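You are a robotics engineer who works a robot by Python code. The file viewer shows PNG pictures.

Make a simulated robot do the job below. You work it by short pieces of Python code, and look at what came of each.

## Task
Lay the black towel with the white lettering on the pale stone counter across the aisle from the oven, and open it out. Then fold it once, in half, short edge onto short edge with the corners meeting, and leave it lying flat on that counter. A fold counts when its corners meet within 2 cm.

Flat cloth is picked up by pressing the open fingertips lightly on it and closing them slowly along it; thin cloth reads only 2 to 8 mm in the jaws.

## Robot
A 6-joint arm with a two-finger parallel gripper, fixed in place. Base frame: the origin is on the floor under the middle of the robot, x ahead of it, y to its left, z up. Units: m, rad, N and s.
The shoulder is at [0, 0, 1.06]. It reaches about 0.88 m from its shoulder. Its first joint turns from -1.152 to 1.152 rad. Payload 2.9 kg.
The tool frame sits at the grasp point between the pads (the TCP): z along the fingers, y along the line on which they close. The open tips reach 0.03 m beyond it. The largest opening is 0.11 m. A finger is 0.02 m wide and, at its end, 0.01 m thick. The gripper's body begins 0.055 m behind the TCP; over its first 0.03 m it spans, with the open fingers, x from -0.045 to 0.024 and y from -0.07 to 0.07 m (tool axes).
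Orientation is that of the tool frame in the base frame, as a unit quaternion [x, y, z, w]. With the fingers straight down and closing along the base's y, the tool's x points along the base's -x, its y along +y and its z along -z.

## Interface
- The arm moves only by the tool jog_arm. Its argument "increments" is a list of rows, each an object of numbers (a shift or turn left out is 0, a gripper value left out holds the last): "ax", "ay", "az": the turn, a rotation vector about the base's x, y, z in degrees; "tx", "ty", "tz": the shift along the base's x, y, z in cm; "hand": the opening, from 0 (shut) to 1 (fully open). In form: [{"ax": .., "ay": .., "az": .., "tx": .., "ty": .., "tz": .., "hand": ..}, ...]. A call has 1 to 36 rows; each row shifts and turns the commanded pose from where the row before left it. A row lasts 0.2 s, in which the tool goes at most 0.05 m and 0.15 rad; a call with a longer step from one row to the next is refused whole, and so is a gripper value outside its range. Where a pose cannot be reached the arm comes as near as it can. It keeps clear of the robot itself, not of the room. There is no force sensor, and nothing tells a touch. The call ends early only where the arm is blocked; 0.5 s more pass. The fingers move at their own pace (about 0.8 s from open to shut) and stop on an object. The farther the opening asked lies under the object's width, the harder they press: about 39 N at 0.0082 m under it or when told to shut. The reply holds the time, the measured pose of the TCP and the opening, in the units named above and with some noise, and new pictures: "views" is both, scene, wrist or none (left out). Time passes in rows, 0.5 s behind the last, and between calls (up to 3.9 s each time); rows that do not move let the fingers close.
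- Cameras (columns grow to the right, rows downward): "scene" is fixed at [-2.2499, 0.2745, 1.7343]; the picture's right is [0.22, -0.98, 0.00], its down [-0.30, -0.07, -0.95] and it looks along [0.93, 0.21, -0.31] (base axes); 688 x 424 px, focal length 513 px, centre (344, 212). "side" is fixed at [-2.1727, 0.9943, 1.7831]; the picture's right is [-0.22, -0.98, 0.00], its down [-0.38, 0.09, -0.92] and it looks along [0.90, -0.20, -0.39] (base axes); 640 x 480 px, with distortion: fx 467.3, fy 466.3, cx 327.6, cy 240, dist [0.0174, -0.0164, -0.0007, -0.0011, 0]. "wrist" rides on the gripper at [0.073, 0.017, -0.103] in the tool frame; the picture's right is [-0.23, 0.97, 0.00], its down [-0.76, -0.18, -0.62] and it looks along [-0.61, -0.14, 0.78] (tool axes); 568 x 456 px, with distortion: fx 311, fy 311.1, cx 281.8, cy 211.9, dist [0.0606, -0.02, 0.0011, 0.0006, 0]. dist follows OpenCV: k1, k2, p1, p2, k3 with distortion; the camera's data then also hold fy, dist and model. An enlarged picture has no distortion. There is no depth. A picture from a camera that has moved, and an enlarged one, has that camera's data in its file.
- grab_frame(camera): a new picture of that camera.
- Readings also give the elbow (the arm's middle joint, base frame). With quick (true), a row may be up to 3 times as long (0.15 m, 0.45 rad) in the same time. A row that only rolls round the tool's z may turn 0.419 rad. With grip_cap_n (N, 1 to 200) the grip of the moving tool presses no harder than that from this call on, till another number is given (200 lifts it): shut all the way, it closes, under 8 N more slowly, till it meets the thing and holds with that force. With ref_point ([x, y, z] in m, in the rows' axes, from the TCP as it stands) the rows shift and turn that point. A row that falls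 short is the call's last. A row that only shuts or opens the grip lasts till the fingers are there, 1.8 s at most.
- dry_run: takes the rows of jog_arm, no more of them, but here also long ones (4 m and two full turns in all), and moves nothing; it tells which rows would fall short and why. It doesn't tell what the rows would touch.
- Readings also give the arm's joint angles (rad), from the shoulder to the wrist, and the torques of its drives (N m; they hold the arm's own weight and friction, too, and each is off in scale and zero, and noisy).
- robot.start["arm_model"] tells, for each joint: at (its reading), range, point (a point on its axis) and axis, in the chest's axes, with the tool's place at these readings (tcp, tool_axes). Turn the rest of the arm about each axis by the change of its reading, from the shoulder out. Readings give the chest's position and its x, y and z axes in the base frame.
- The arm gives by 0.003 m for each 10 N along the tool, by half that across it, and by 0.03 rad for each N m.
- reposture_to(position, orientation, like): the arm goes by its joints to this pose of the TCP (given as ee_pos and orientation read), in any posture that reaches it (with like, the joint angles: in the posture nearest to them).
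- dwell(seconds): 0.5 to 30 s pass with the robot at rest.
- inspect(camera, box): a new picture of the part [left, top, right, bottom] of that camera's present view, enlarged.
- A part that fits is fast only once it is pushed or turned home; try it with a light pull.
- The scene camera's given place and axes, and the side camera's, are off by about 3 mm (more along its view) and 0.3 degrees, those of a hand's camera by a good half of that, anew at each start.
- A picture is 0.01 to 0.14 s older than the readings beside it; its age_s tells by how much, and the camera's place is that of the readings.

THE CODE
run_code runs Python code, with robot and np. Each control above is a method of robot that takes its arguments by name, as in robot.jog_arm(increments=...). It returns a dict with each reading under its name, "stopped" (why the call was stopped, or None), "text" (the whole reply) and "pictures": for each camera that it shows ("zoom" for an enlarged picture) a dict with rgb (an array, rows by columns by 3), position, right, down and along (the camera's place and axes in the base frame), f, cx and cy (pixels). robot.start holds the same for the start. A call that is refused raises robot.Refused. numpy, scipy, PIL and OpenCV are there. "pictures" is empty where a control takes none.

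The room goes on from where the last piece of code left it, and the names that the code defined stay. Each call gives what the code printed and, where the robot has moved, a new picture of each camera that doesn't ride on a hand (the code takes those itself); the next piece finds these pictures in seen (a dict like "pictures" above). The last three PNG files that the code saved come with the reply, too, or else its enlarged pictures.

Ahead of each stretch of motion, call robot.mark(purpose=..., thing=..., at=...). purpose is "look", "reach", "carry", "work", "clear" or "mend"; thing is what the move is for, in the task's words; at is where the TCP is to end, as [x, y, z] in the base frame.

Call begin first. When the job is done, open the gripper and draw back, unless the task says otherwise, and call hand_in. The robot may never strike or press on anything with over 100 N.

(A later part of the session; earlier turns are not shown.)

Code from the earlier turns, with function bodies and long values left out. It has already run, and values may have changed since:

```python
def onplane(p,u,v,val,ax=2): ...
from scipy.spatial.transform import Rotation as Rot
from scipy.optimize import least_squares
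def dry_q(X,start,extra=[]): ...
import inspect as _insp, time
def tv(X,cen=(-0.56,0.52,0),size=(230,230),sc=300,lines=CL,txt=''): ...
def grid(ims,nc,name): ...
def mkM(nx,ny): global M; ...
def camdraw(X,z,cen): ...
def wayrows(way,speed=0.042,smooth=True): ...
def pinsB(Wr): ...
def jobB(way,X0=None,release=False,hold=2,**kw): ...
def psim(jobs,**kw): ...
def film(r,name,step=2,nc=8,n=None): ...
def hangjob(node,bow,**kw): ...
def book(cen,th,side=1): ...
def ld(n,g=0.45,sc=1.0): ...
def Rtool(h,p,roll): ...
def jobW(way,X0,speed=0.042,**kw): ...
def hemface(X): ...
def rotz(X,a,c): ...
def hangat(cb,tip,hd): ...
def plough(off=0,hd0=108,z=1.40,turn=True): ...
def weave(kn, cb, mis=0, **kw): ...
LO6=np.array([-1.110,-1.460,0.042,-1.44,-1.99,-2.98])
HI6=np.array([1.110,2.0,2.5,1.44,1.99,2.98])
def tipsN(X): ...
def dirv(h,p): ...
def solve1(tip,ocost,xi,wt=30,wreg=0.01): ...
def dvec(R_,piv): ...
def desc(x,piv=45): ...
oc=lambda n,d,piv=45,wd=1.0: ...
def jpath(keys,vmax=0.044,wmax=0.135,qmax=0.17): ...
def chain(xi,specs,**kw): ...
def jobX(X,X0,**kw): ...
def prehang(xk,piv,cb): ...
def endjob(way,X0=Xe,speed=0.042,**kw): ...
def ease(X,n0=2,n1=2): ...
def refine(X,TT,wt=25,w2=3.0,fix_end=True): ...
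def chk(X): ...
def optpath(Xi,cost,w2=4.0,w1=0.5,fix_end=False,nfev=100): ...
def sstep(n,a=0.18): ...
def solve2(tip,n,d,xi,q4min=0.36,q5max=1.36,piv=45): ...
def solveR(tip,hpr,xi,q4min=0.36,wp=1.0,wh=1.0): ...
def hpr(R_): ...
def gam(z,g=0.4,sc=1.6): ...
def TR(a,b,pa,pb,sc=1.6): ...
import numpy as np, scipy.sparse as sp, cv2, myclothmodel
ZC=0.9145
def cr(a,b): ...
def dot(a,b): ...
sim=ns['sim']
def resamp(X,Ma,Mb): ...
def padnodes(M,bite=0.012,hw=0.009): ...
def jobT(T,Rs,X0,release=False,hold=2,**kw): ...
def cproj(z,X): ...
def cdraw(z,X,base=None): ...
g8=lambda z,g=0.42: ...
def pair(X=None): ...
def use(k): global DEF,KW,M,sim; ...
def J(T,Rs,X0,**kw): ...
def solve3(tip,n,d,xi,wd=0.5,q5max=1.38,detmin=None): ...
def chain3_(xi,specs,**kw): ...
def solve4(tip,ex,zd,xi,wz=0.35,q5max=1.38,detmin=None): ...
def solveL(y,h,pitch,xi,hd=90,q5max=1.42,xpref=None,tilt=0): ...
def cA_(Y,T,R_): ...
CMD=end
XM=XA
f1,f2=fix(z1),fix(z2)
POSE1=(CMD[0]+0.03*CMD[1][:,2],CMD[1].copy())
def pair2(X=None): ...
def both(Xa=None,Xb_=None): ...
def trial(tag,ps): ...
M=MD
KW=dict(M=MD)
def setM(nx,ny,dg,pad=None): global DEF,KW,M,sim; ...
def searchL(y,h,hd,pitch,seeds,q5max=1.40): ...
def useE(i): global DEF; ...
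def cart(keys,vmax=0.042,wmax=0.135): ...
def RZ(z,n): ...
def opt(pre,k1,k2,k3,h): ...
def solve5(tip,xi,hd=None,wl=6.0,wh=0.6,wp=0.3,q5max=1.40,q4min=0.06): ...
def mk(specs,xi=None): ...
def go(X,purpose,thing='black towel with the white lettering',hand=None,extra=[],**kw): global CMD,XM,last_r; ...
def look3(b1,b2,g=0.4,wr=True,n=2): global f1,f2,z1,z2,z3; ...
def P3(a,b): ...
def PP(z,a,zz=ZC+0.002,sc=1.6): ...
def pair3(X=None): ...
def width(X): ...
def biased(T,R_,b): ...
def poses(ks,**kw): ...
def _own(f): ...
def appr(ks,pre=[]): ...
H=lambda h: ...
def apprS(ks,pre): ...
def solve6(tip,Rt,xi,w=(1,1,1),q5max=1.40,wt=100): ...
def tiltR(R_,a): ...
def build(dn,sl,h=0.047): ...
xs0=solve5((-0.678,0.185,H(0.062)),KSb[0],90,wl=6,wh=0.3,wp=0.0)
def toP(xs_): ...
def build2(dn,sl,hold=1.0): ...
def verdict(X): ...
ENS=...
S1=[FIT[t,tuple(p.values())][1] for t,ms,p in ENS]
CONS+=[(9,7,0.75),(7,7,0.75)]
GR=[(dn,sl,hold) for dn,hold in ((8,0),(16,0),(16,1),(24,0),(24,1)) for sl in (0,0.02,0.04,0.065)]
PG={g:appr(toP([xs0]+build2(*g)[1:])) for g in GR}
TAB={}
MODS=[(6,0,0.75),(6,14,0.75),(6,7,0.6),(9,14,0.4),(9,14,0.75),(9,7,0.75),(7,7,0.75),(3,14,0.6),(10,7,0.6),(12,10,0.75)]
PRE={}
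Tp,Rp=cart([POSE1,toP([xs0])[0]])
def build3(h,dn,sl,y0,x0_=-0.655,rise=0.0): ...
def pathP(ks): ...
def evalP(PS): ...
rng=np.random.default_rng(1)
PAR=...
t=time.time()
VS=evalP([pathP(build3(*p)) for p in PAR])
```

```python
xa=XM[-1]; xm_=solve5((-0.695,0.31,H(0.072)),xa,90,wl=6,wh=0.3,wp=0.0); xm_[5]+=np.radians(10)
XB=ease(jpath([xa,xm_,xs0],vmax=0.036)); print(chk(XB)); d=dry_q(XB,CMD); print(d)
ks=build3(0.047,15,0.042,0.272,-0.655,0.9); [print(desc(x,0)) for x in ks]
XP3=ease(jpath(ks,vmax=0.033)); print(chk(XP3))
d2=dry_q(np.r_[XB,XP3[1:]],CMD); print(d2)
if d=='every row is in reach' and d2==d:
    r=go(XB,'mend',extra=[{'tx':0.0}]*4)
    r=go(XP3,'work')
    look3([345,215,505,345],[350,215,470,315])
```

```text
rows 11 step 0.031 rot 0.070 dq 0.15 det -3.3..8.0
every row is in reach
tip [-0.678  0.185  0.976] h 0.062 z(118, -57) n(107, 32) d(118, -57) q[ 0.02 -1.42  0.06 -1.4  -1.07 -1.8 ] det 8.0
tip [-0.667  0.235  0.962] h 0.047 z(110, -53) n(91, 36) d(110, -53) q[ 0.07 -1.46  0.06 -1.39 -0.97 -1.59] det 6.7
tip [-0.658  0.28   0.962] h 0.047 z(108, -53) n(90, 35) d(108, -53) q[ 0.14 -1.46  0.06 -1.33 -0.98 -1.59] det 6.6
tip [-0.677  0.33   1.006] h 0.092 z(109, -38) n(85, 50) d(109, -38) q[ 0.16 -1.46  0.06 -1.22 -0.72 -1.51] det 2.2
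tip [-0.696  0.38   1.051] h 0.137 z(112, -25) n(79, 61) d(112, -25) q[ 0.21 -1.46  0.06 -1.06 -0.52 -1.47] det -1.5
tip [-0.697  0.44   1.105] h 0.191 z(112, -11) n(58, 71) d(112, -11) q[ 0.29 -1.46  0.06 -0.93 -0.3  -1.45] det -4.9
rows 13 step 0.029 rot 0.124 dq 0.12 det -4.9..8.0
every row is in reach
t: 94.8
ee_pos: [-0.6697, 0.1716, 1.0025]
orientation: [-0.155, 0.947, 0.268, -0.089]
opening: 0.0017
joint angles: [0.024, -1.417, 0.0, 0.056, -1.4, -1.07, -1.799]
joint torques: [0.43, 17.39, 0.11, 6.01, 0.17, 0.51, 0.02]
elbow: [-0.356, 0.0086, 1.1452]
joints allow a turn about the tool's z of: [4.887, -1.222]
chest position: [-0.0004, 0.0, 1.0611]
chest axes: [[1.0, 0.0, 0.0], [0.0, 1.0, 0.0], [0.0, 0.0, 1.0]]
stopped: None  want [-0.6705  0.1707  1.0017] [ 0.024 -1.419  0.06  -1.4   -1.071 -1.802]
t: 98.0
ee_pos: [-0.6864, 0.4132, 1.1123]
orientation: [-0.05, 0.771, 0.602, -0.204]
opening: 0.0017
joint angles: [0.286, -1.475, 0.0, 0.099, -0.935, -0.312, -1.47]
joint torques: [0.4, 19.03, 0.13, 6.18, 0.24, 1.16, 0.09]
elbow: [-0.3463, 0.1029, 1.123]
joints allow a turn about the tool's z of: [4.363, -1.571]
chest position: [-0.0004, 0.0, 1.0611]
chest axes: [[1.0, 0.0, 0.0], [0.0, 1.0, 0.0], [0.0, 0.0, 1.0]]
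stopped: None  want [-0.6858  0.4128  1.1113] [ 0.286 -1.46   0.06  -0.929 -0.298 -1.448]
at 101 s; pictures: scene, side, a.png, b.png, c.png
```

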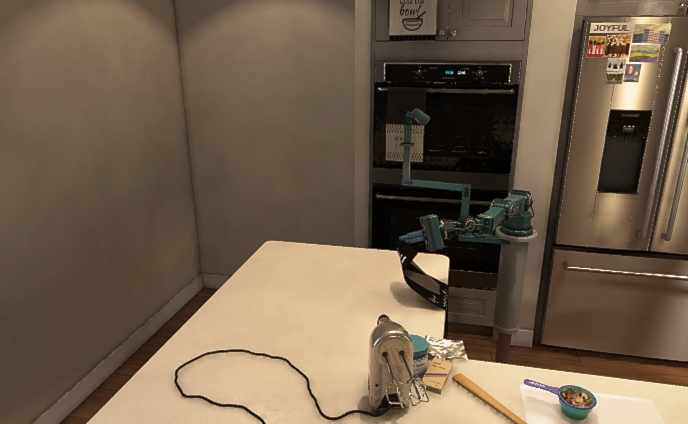

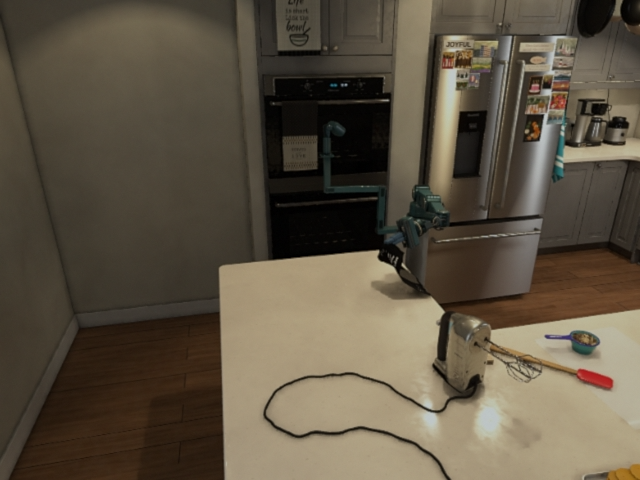

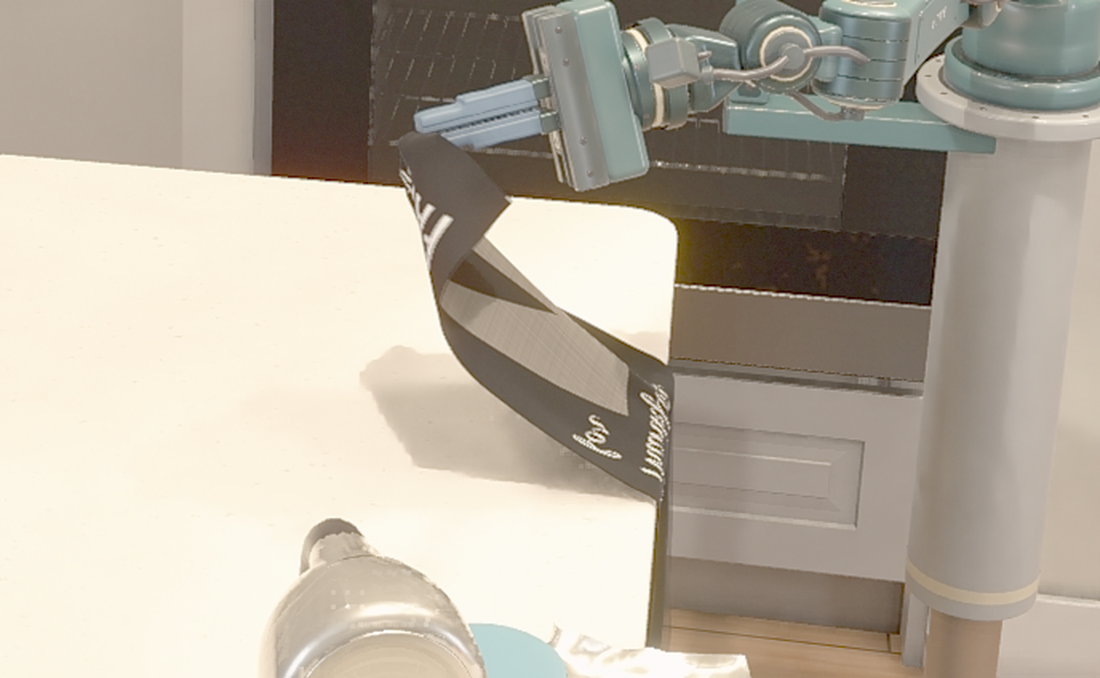

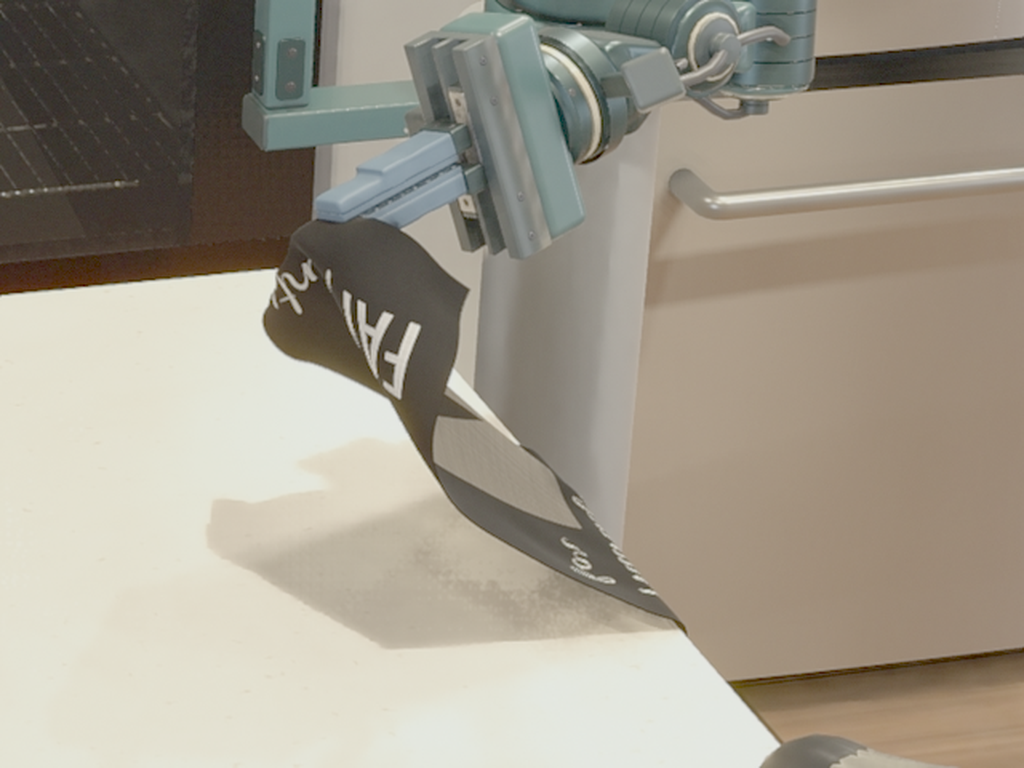

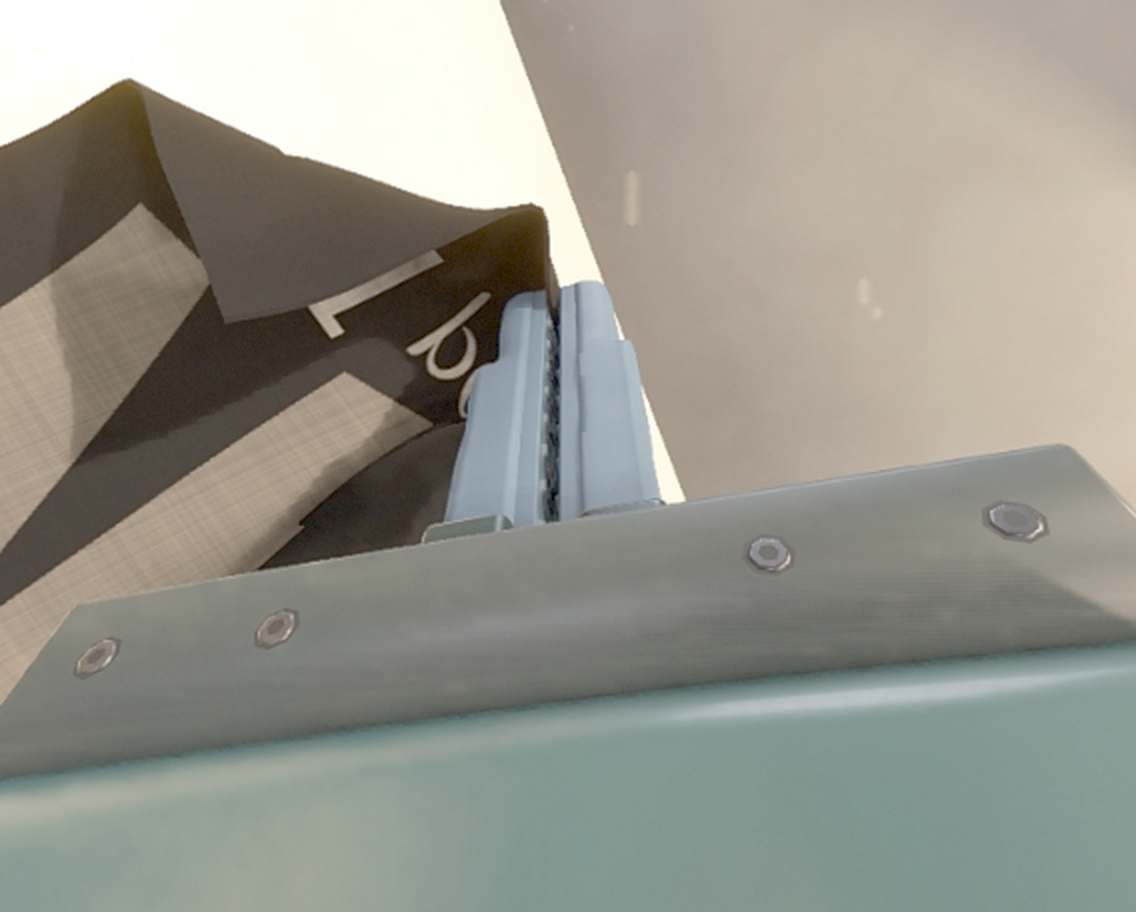

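```python
def PY(z,a,y=0.281,sc=1.6): return np.array(onplane(z,(a[0]+0.5)/sc-0.5,(a[1]+0.5)/sc-0.5,y,1)).round(4)
print(PP(f1,(659,500)),PP(f1,(670,370)),PP(f2,(680,625)),PY(f2,(530,448)))
look3([405,262,470,330],[385,258,445,303],g=0.36,wr=False,n=4)
```

```text
[-0.7831  0.2798  0.9165] [-0.6073  0.2791  0.9165] [-0.7841  0.2833  0.9165] [-0.5903  0.281   0.9158]
at 101 s; pictures: a.png, b.png
```

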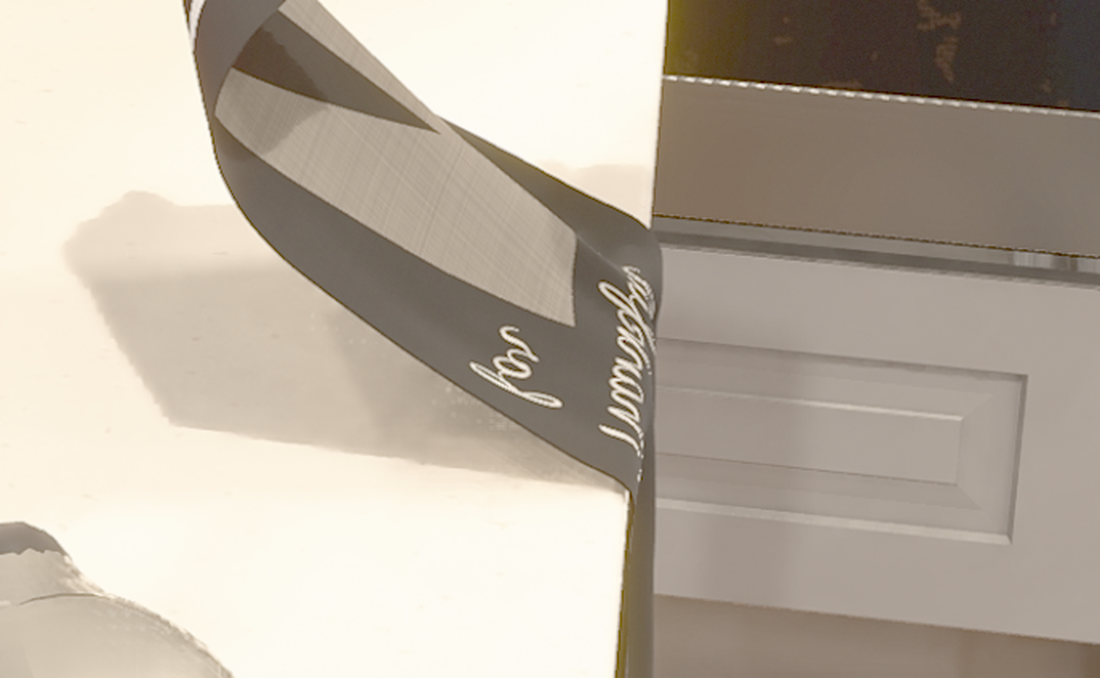

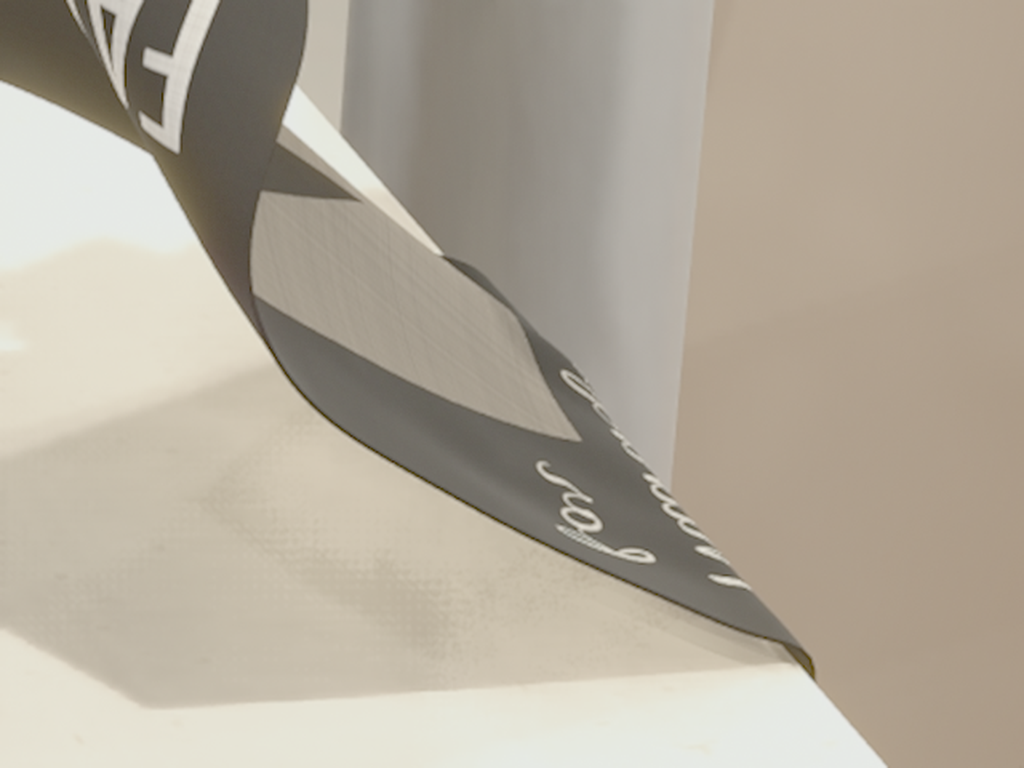

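```python
x3=XM[-1].copy(); T3,R3=tipsN(XP3)
MODS2=[(6,7,0.6),(9,14,0.4),(9,7,0.75),(3,14,0.6),(10,7,0.6),(12,10,0.75)]
ST3={}
for key in MODS2:
    i,b,m=key; useE(i); Tb,Rb=biased(T3,R3,b); Rb=list(Rb)+[Rot.from_euler('z',b*u,degrees=True).as_matrix()@R3[-1] for u in (0.66,0.33,0)]; Tb=list(Tb)+[Tb[-1]]*3
    ST3[key]=sim([J(Tb,Rb,PRE[key],mu=m,mucc=m,extra=0.8)],**KW)[0][-1].astype(float); print(key,verdict(ST3[key]))
def solve7(tip,q5,nh,xi):
    """tips exact, given wrist yaw q5, front-face normal toward heading nh; elbow at its lowest"""
    tip=np.array(tip)
    def f(x):
        T,R_=tipsN(x); T,R_=T[0],R_[0]; ex=np.arctan2(R_[1,0],R_[0,0])%(2*np.pi)
        return np.r_[150*(T[2]-tip[2]),30*(np.arctan2(T[1],T[0])-np.arctan2(tip[1],tip[0])),(x[3]-q5)*3,ex-np.radians(nh+90),20*(x[1]-LO6[1]),20*(x[2]-0.06)]
    return least_squares(f,np.clip(xi,LO6+1e-4,HI6-1e-4),bounds=(LO6,HI6)).x
mid=mk([((-0.675,0.53,H(.17)),85,1),((-0.60,0.63,H(.15)),80,0.8),((-0.50,0.705,H(.13)),75,0.7)],x3)
EN={}
for h in (0.085,0.125):
  for q5,nh in ((-0.6,67),(-0.25,67),(0.1,67),(-0.25,40),(-0.25,100)):
    xe=solve7((-0.41,0.785,H(h)),q5,nh,mid[-1]); EN[h,q5,nh]=xe; print(h,desc(xe,0))
ims=[]; t=time.time()
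for key in MODS2:
    i,b,m=key; tag=useE(i); js=[J(*poses(mid+[xe]),ST3[key],mu=m,mucc=m,release=True) for xe in EN.values()]; R=psim(js,**KW)
    for k_,r in zip(EN,R): ims.append(tv(r[-1],cen=(-0.53,0.56,0),size=(135,185),sc=265,txt=f'{k_[0]} {k_[1]} {k_[2]}'+' %.0f'%(100*M.cover(r[-1]))))
print(time.time()-t); grid(ims,len(EN),'b.png')
```

```text
(6, 7, 0.6) OK
(9, 14, 0.4) OK
(9, 7, 0.75) OK
(3, 14, 0.6) near
(10, 7, 0.6) near
(12, 10, 0.75) OK
0.085 tip [-0.382  0.731  1.   ] h 0.085 z(97, -41) n(44, 35) d(97, -41) q[ 0.95 -1.46  0.06 -0.6  -0.87 -0.99] det -1.7
0.085 tip [-0.39   0.747  0.999] h 0.085 z(109, -42) n(45, 26) d(109, -42) q[ 1.03 -1.46  0.06 -0.25 -0.9  -0.69] det -4.2
0.085 tip [-0.392  0.75   0.999] h 0.085 z(121, -42) n(49, 19) d(121, -42) q[ 1.11 -1.46  0.06  0.09 -0.9  -0.44] det -4.7
0.085 tip [-0.39   0.747  1.   ] h 0.085 z(109, -42) n(29, 11) d(109, -42) q[ 1.03 -1.46  0.06 -0.25 -0.9  -0.31] det -4.2
0.085 tip [-0.39   0.747  1.   ] h 0.085 z(109, -42) n(89, 46) d(109, -42) q[ 1.03 -1.46  0.06 -0.25 -0.9  -1.39] det -4.2
0.125 tip [-0.393  0.752  1.04 ] h 0.125 z(96, -29) n(29, 35) d(96, -29) q[ 0.93 -1.46  0.06 -0.6  -0.65 -0.83] det -3.5
0.125 tip [-0.403  0.772  1.04 ] h 0.125 z(109, -30) n(34, 25) d(109, -30) q[ 1.02 -1.46  0.06 -0.25 -0.68 -0.55] det -5.5
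0.125 tip [-0.406  0.775  1.039] h 0.125 z(120, -30) n(41, 17) d(120, -30) q[ 1.11 -1.46  0.06  0.08 -0.69 -0.34] det -6.0
0.125 tip [-0.403  0.772  1.039] h 0.125 z(109, -30) n(24, 9) d(109, -30) q[ 1.02 -1.46  0.06 -0.25 -0.68 -0.24] det -5.5
0.125 tip [-0.403  0.772  1.04 ] h 0.125 z(109, -30) n(77, 56) d(109, -30) q[ 1.02 -1.46  0.06 -0.25 -0.68 -1.32] det -5.5
96.89731478691101
at 101 s; pictures: b.png
```

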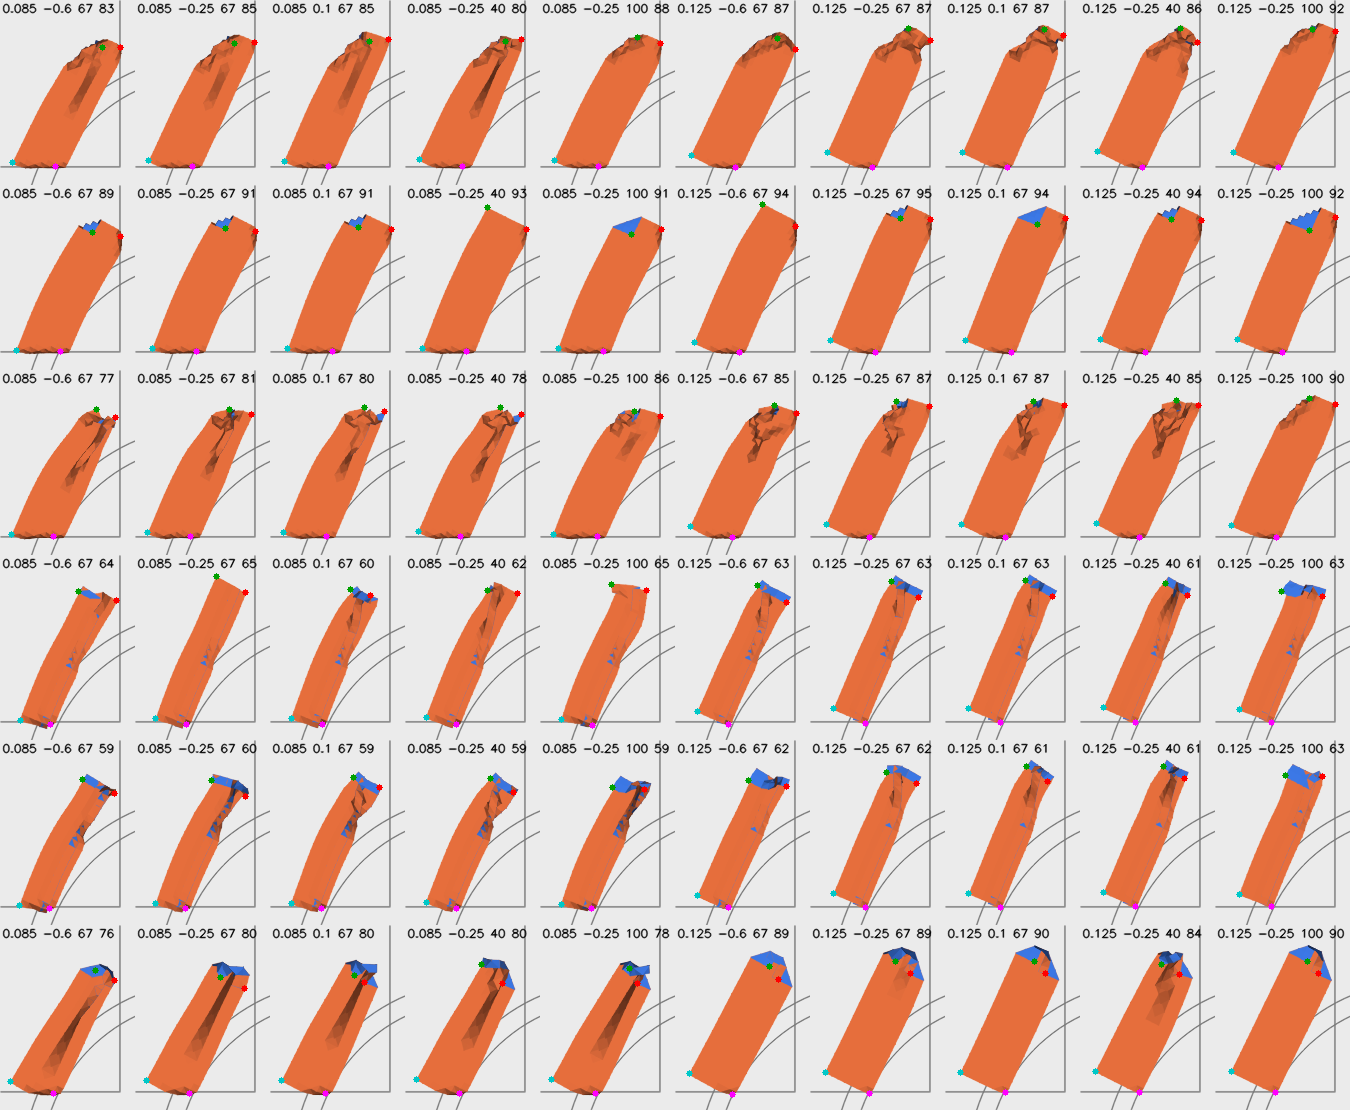

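```python
mid=mk([((-0.67,0.53,H(.21)),85,1.5),((-0.595,0.635,H(.21)),80,1.5),((-0.50,0.72,H(.175)),75,1.2)],x3)
xe=solve7((-0.412,0.785,H(0.128)),-0.22,112,mid[-1])
for x in mid+[xe]: print(desc(x,0))
XF=ease(jpath(mid+[xe],vmax=0.036)); print(chk(XF)); d=dry_q(XF,CMD); print(d)
if d=='every row is in reach':
    r=go(XF,'work')
    look3([265,205,465,330],[270,205,440,325])
```

```text
tip [-0.697  0.44   1.105] h 0.191 z(112, -11) n(58, 71) d(112, -11) q[ 0.29 -1.46  0.06 -0.93 -0.3  -1.45] det -4.9
tip [-0.67   0.53   1.124] h 0.210 z(115, -11) n(110, 79) d(115, -11) q[ 0.45 -1.46  0.11 -0.73 -0.35 -1.7 ] det -2.0
tip [-0.595  0.635  1.124] h 0.210 z(111, -9) n(106, 81) d(111, -9) q[ 0.64 -1.46  0.09 -0.6  -0.33 -1.67] det -4.1
tip [-0.5   0.72  1.09] h 0.175 z(107, -16) n(98, 74) d(107, -16) q[ 0.82 -1.46  0.06 -0.49 -0.43 -1.61] det -5.9
tip [-0.406  0.774  1.042] h 0.128 z(110, -29) n(119, 61) d(110, -29) q[ 1.03 -1.46  0.06 -0.22 -0.67 -1.69] det -5.7
rows 17 step 0.032 rot 0.097 dq 0.10 det -5.9..-2.0
every row is in reach
t: 104.4
ee_pos: [-0.3972, 0.7489, 1.0584]
orientation: [-0.181, 0.841, 0.506, -0.071]
opening: 0.0017
joint angles: [1.028, -1.456, 0.0, 0.054, -0.215, -0.667, -1.686]
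joint torques: [0.54, 19.05, 0.15, 7.17, -0.05, 0.8, 0.02]
elbow: [-0.185, 0.3082, 1.1332]
joints allow a turn about the tool's z of: [4.712, -1.222]
chest position: [-0.0004, 0.0, 1.0611]
chest axes: [[1.0, 0.0, 0.0], [0.0, 1.0, 0.0], [0.0, 0.0, 1.0]]
stopped: None  want [-0.3971  0.7489  1.057 ] [ 1.027 -1.46   0.06  -0.22  -0.67  -1.689]
at 106 s; pictures: scene, side, a.png, b.png, c.png
```

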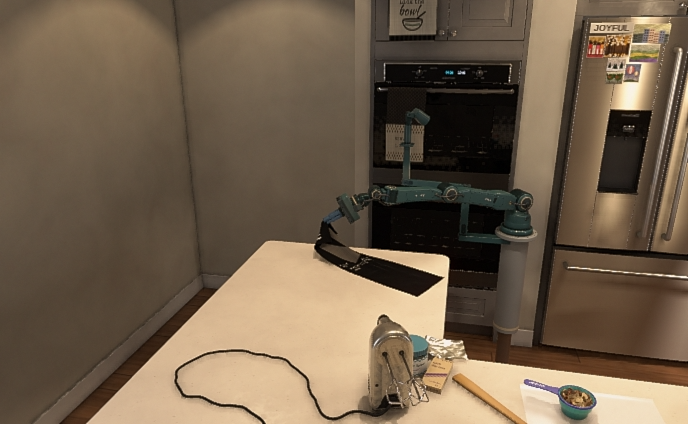

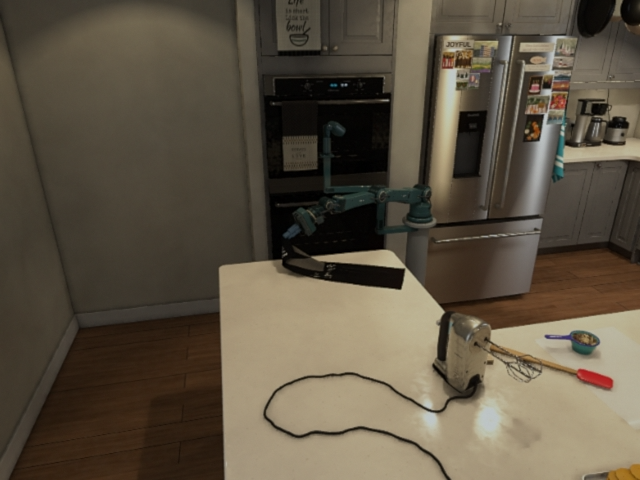

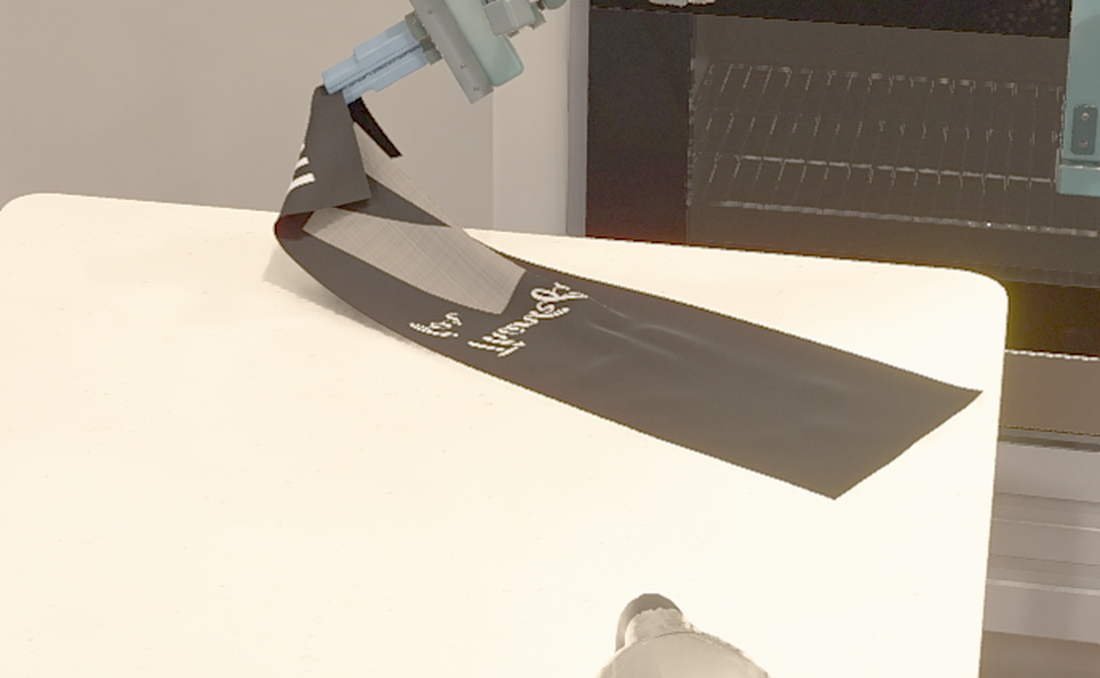

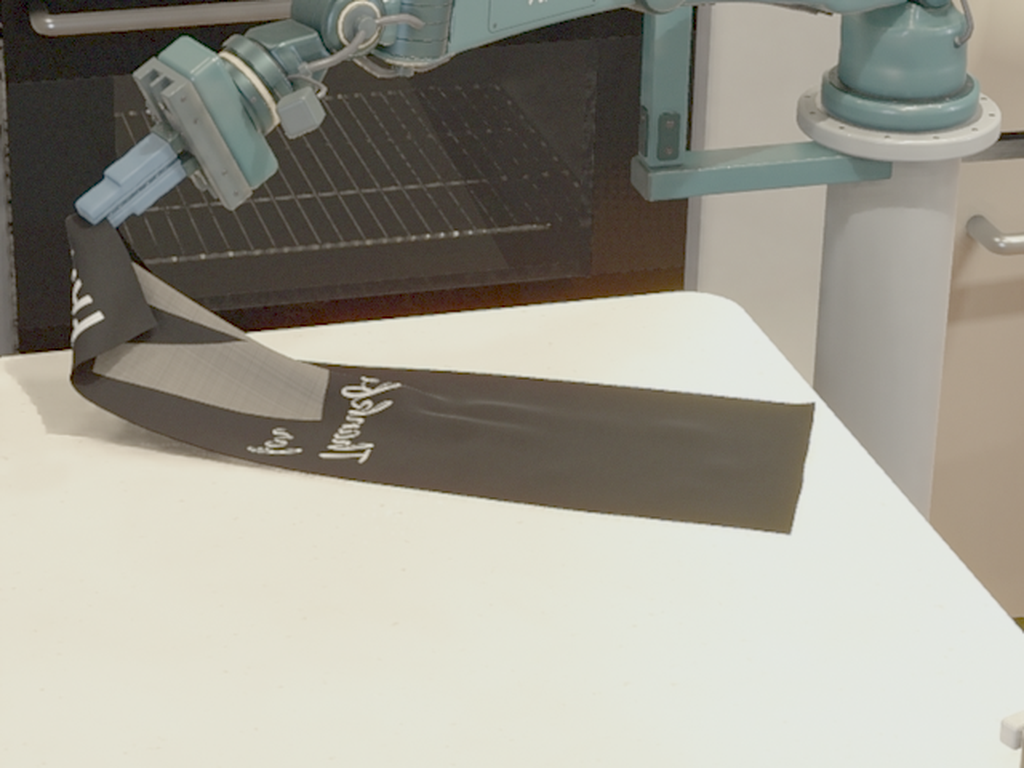

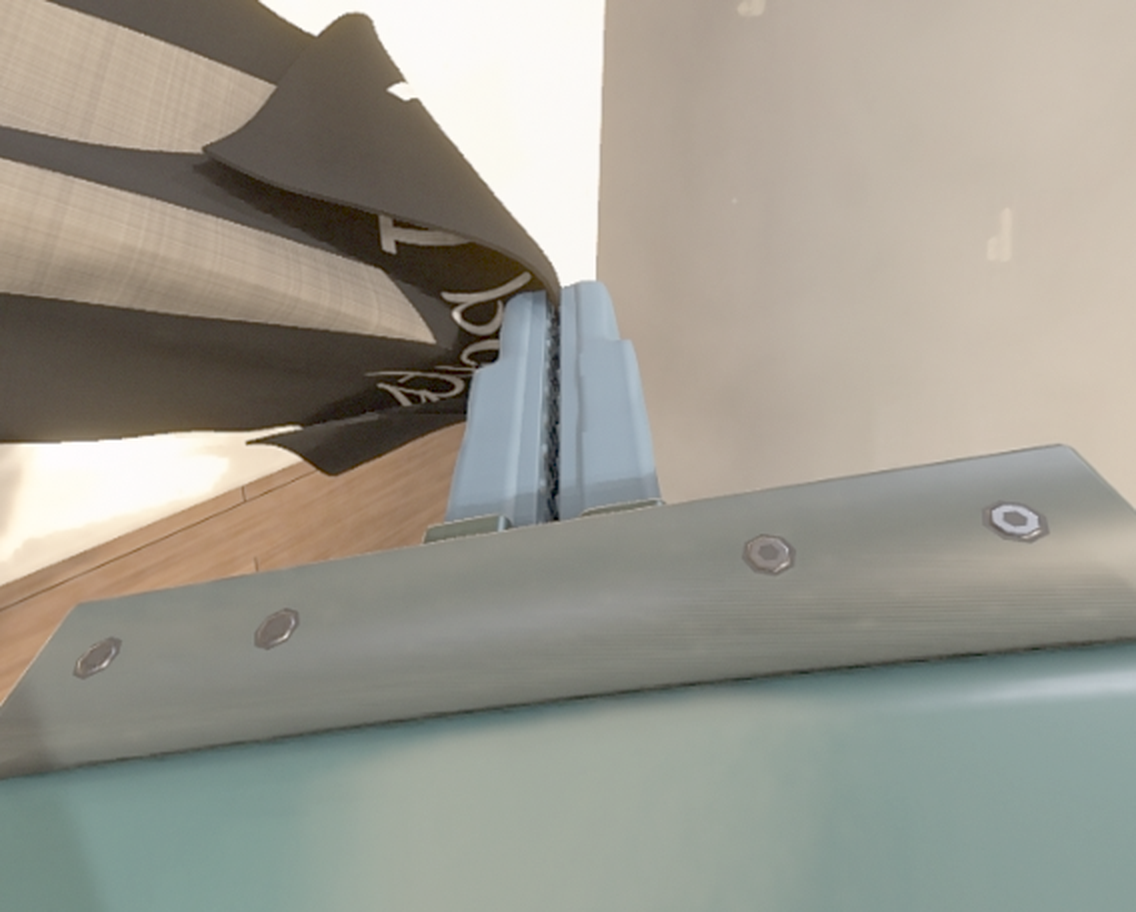

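```python
import inspect as _i, time
look3([265,205,465,330],[270,205,440,325])
```

```text
at 106 s; pictures: a.png, b.png, c.png
```

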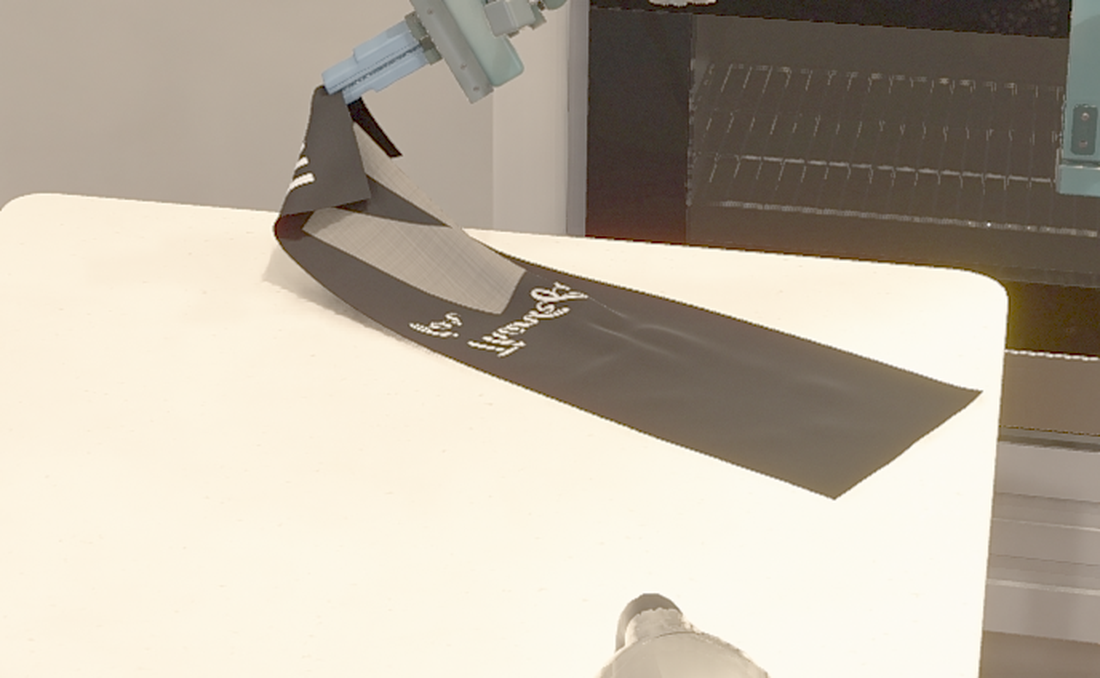

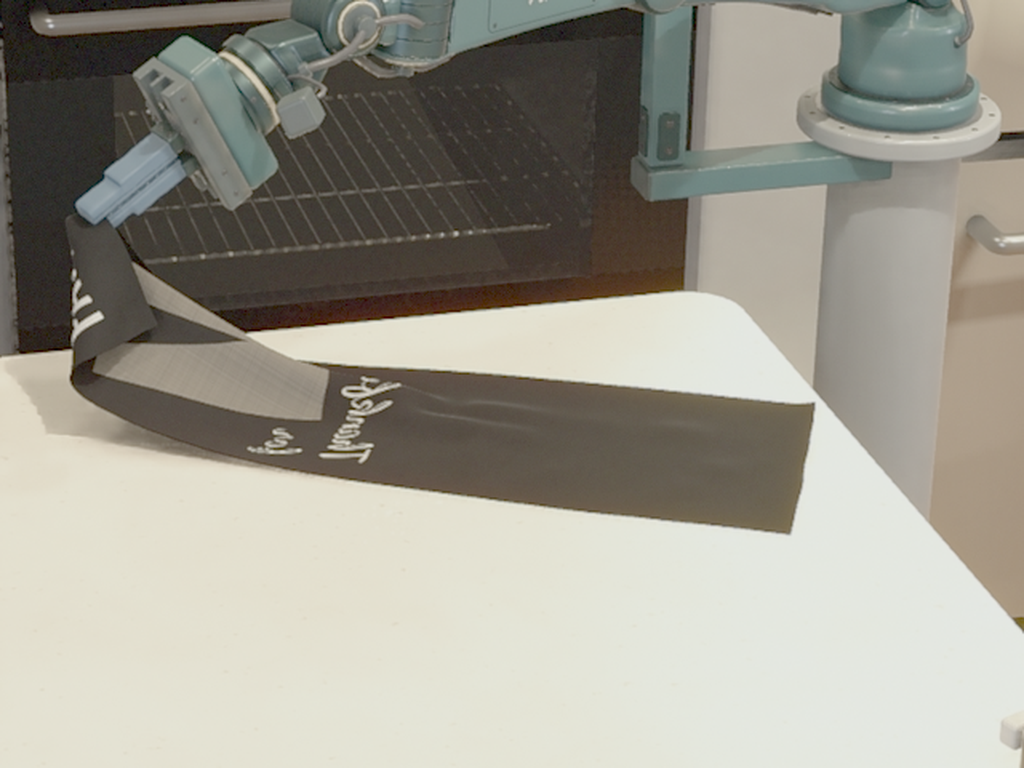

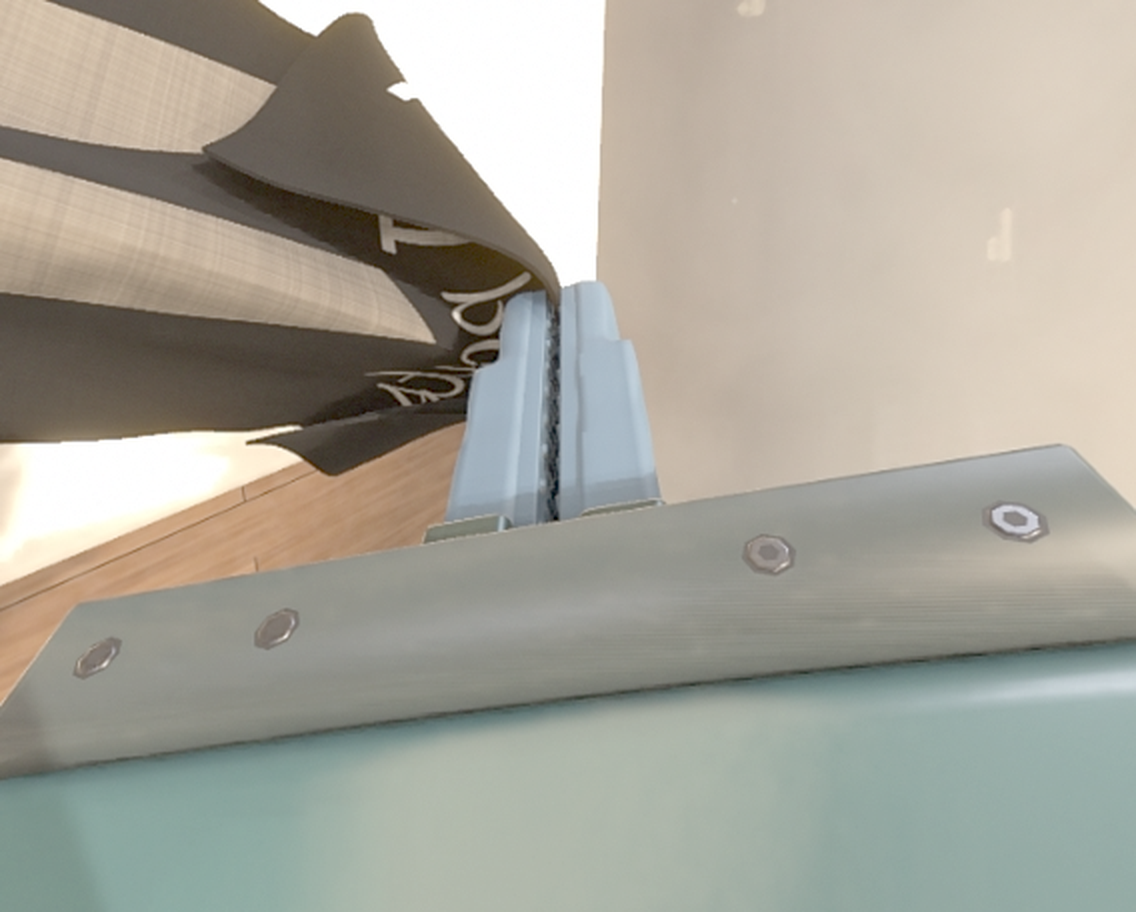

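```python
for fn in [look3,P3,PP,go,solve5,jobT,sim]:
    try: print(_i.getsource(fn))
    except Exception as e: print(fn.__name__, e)
print(P3((982,391),(815,403)),P3((835,498),(791,533)))
```

```text
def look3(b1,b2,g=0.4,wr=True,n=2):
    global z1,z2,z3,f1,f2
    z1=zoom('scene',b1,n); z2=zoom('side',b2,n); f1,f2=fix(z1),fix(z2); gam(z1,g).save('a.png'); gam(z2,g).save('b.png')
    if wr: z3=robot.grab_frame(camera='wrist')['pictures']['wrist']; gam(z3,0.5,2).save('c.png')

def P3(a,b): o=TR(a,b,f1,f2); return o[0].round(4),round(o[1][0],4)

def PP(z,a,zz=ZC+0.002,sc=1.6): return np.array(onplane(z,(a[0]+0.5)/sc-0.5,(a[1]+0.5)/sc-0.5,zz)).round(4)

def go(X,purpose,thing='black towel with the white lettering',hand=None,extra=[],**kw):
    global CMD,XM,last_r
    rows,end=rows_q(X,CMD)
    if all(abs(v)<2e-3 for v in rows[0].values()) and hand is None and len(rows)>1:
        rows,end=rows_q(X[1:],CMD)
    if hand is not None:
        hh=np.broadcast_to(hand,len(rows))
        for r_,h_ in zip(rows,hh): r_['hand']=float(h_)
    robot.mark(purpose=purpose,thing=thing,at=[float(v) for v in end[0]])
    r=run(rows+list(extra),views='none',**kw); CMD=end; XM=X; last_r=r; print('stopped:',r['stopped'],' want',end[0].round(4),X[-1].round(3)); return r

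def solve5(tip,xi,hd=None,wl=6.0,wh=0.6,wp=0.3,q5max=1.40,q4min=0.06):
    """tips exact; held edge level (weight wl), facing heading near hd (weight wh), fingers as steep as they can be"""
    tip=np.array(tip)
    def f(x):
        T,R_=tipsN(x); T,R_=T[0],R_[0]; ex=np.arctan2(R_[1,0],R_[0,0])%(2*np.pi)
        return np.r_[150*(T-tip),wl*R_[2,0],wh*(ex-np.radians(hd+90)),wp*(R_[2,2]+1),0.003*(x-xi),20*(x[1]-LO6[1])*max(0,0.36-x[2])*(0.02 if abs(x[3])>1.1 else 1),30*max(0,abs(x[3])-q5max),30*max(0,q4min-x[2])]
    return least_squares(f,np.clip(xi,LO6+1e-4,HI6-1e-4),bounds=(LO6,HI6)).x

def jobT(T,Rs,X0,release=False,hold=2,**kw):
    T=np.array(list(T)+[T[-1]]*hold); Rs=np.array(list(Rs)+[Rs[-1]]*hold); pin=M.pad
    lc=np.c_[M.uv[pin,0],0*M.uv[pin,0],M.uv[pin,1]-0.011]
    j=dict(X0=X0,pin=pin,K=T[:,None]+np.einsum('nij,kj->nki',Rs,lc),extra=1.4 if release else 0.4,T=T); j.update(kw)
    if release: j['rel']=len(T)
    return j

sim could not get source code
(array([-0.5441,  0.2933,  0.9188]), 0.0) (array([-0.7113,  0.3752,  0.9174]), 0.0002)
at 106 s; pictures: none, as the robot has not moved
```

```python
print('B2',P3((371,199),(157,327)),'fold',P3((276,228),(74,378)))
print(list(ST3.keys())); print(MODS2); print([(e[0],e[1],e[2]) for e in ENS]); print(KW)
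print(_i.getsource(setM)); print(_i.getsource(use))
print([k for k in vars(M)] if hasattr(M,'__dict__') else '')
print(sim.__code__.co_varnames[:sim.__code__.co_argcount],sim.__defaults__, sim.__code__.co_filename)
import os; print(os.listdir('.')[:80], os.cpu_count())
```

```text
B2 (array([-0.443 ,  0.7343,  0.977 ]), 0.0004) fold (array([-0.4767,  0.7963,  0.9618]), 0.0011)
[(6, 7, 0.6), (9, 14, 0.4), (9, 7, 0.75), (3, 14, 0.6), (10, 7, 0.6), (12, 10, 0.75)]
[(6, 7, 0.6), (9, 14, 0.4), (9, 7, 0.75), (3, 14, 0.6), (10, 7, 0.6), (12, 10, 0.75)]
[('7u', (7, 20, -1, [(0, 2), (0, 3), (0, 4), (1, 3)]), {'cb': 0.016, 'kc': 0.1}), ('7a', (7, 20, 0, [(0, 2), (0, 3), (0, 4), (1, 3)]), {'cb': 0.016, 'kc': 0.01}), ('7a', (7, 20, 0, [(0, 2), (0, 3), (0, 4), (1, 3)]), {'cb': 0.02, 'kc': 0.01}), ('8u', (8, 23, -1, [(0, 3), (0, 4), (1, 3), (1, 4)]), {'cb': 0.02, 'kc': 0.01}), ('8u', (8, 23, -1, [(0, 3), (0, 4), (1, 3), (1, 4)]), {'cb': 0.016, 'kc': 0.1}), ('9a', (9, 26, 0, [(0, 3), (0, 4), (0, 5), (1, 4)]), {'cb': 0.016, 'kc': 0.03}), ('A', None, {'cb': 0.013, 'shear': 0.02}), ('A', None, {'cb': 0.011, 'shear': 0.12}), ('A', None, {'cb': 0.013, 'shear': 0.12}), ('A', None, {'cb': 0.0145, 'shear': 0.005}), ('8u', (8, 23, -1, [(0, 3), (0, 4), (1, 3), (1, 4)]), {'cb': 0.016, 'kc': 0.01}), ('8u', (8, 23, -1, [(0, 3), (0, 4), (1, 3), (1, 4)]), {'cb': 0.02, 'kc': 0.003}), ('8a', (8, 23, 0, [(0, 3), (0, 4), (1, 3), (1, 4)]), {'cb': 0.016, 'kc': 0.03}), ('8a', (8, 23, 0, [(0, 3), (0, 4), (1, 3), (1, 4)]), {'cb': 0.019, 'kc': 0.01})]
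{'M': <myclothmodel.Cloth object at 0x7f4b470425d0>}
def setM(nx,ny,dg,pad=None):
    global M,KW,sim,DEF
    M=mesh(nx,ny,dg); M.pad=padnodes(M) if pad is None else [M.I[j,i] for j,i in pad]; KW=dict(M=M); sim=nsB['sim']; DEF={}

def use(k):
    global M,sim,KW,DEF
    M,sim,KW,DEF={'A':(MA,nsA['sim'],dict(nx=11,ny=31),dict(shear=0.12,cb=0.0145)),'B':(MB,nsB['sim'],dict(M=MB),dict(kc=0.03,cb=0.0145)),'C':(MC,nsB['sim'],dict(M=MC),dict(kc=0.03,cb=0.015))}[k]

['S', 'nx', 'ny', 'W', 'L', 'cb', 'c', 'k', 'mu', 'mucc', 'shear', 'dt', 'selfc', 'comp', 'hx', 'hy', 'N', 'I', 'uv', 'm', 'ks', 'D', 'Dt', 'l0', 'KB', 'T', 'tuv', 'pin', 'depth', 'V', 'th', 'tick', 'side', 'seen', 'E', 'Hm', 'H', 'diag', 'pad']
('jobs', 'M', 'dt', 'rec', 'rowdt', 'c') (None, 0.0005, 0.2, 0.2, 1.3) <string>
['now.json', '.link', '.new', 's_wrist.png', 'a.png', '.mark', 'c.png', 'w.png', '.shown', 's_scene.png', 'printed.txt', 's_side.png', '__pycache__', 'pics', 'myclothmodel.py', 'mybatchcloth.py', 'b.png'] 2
at 106 s; pictures: none, as the robot has not moved
```

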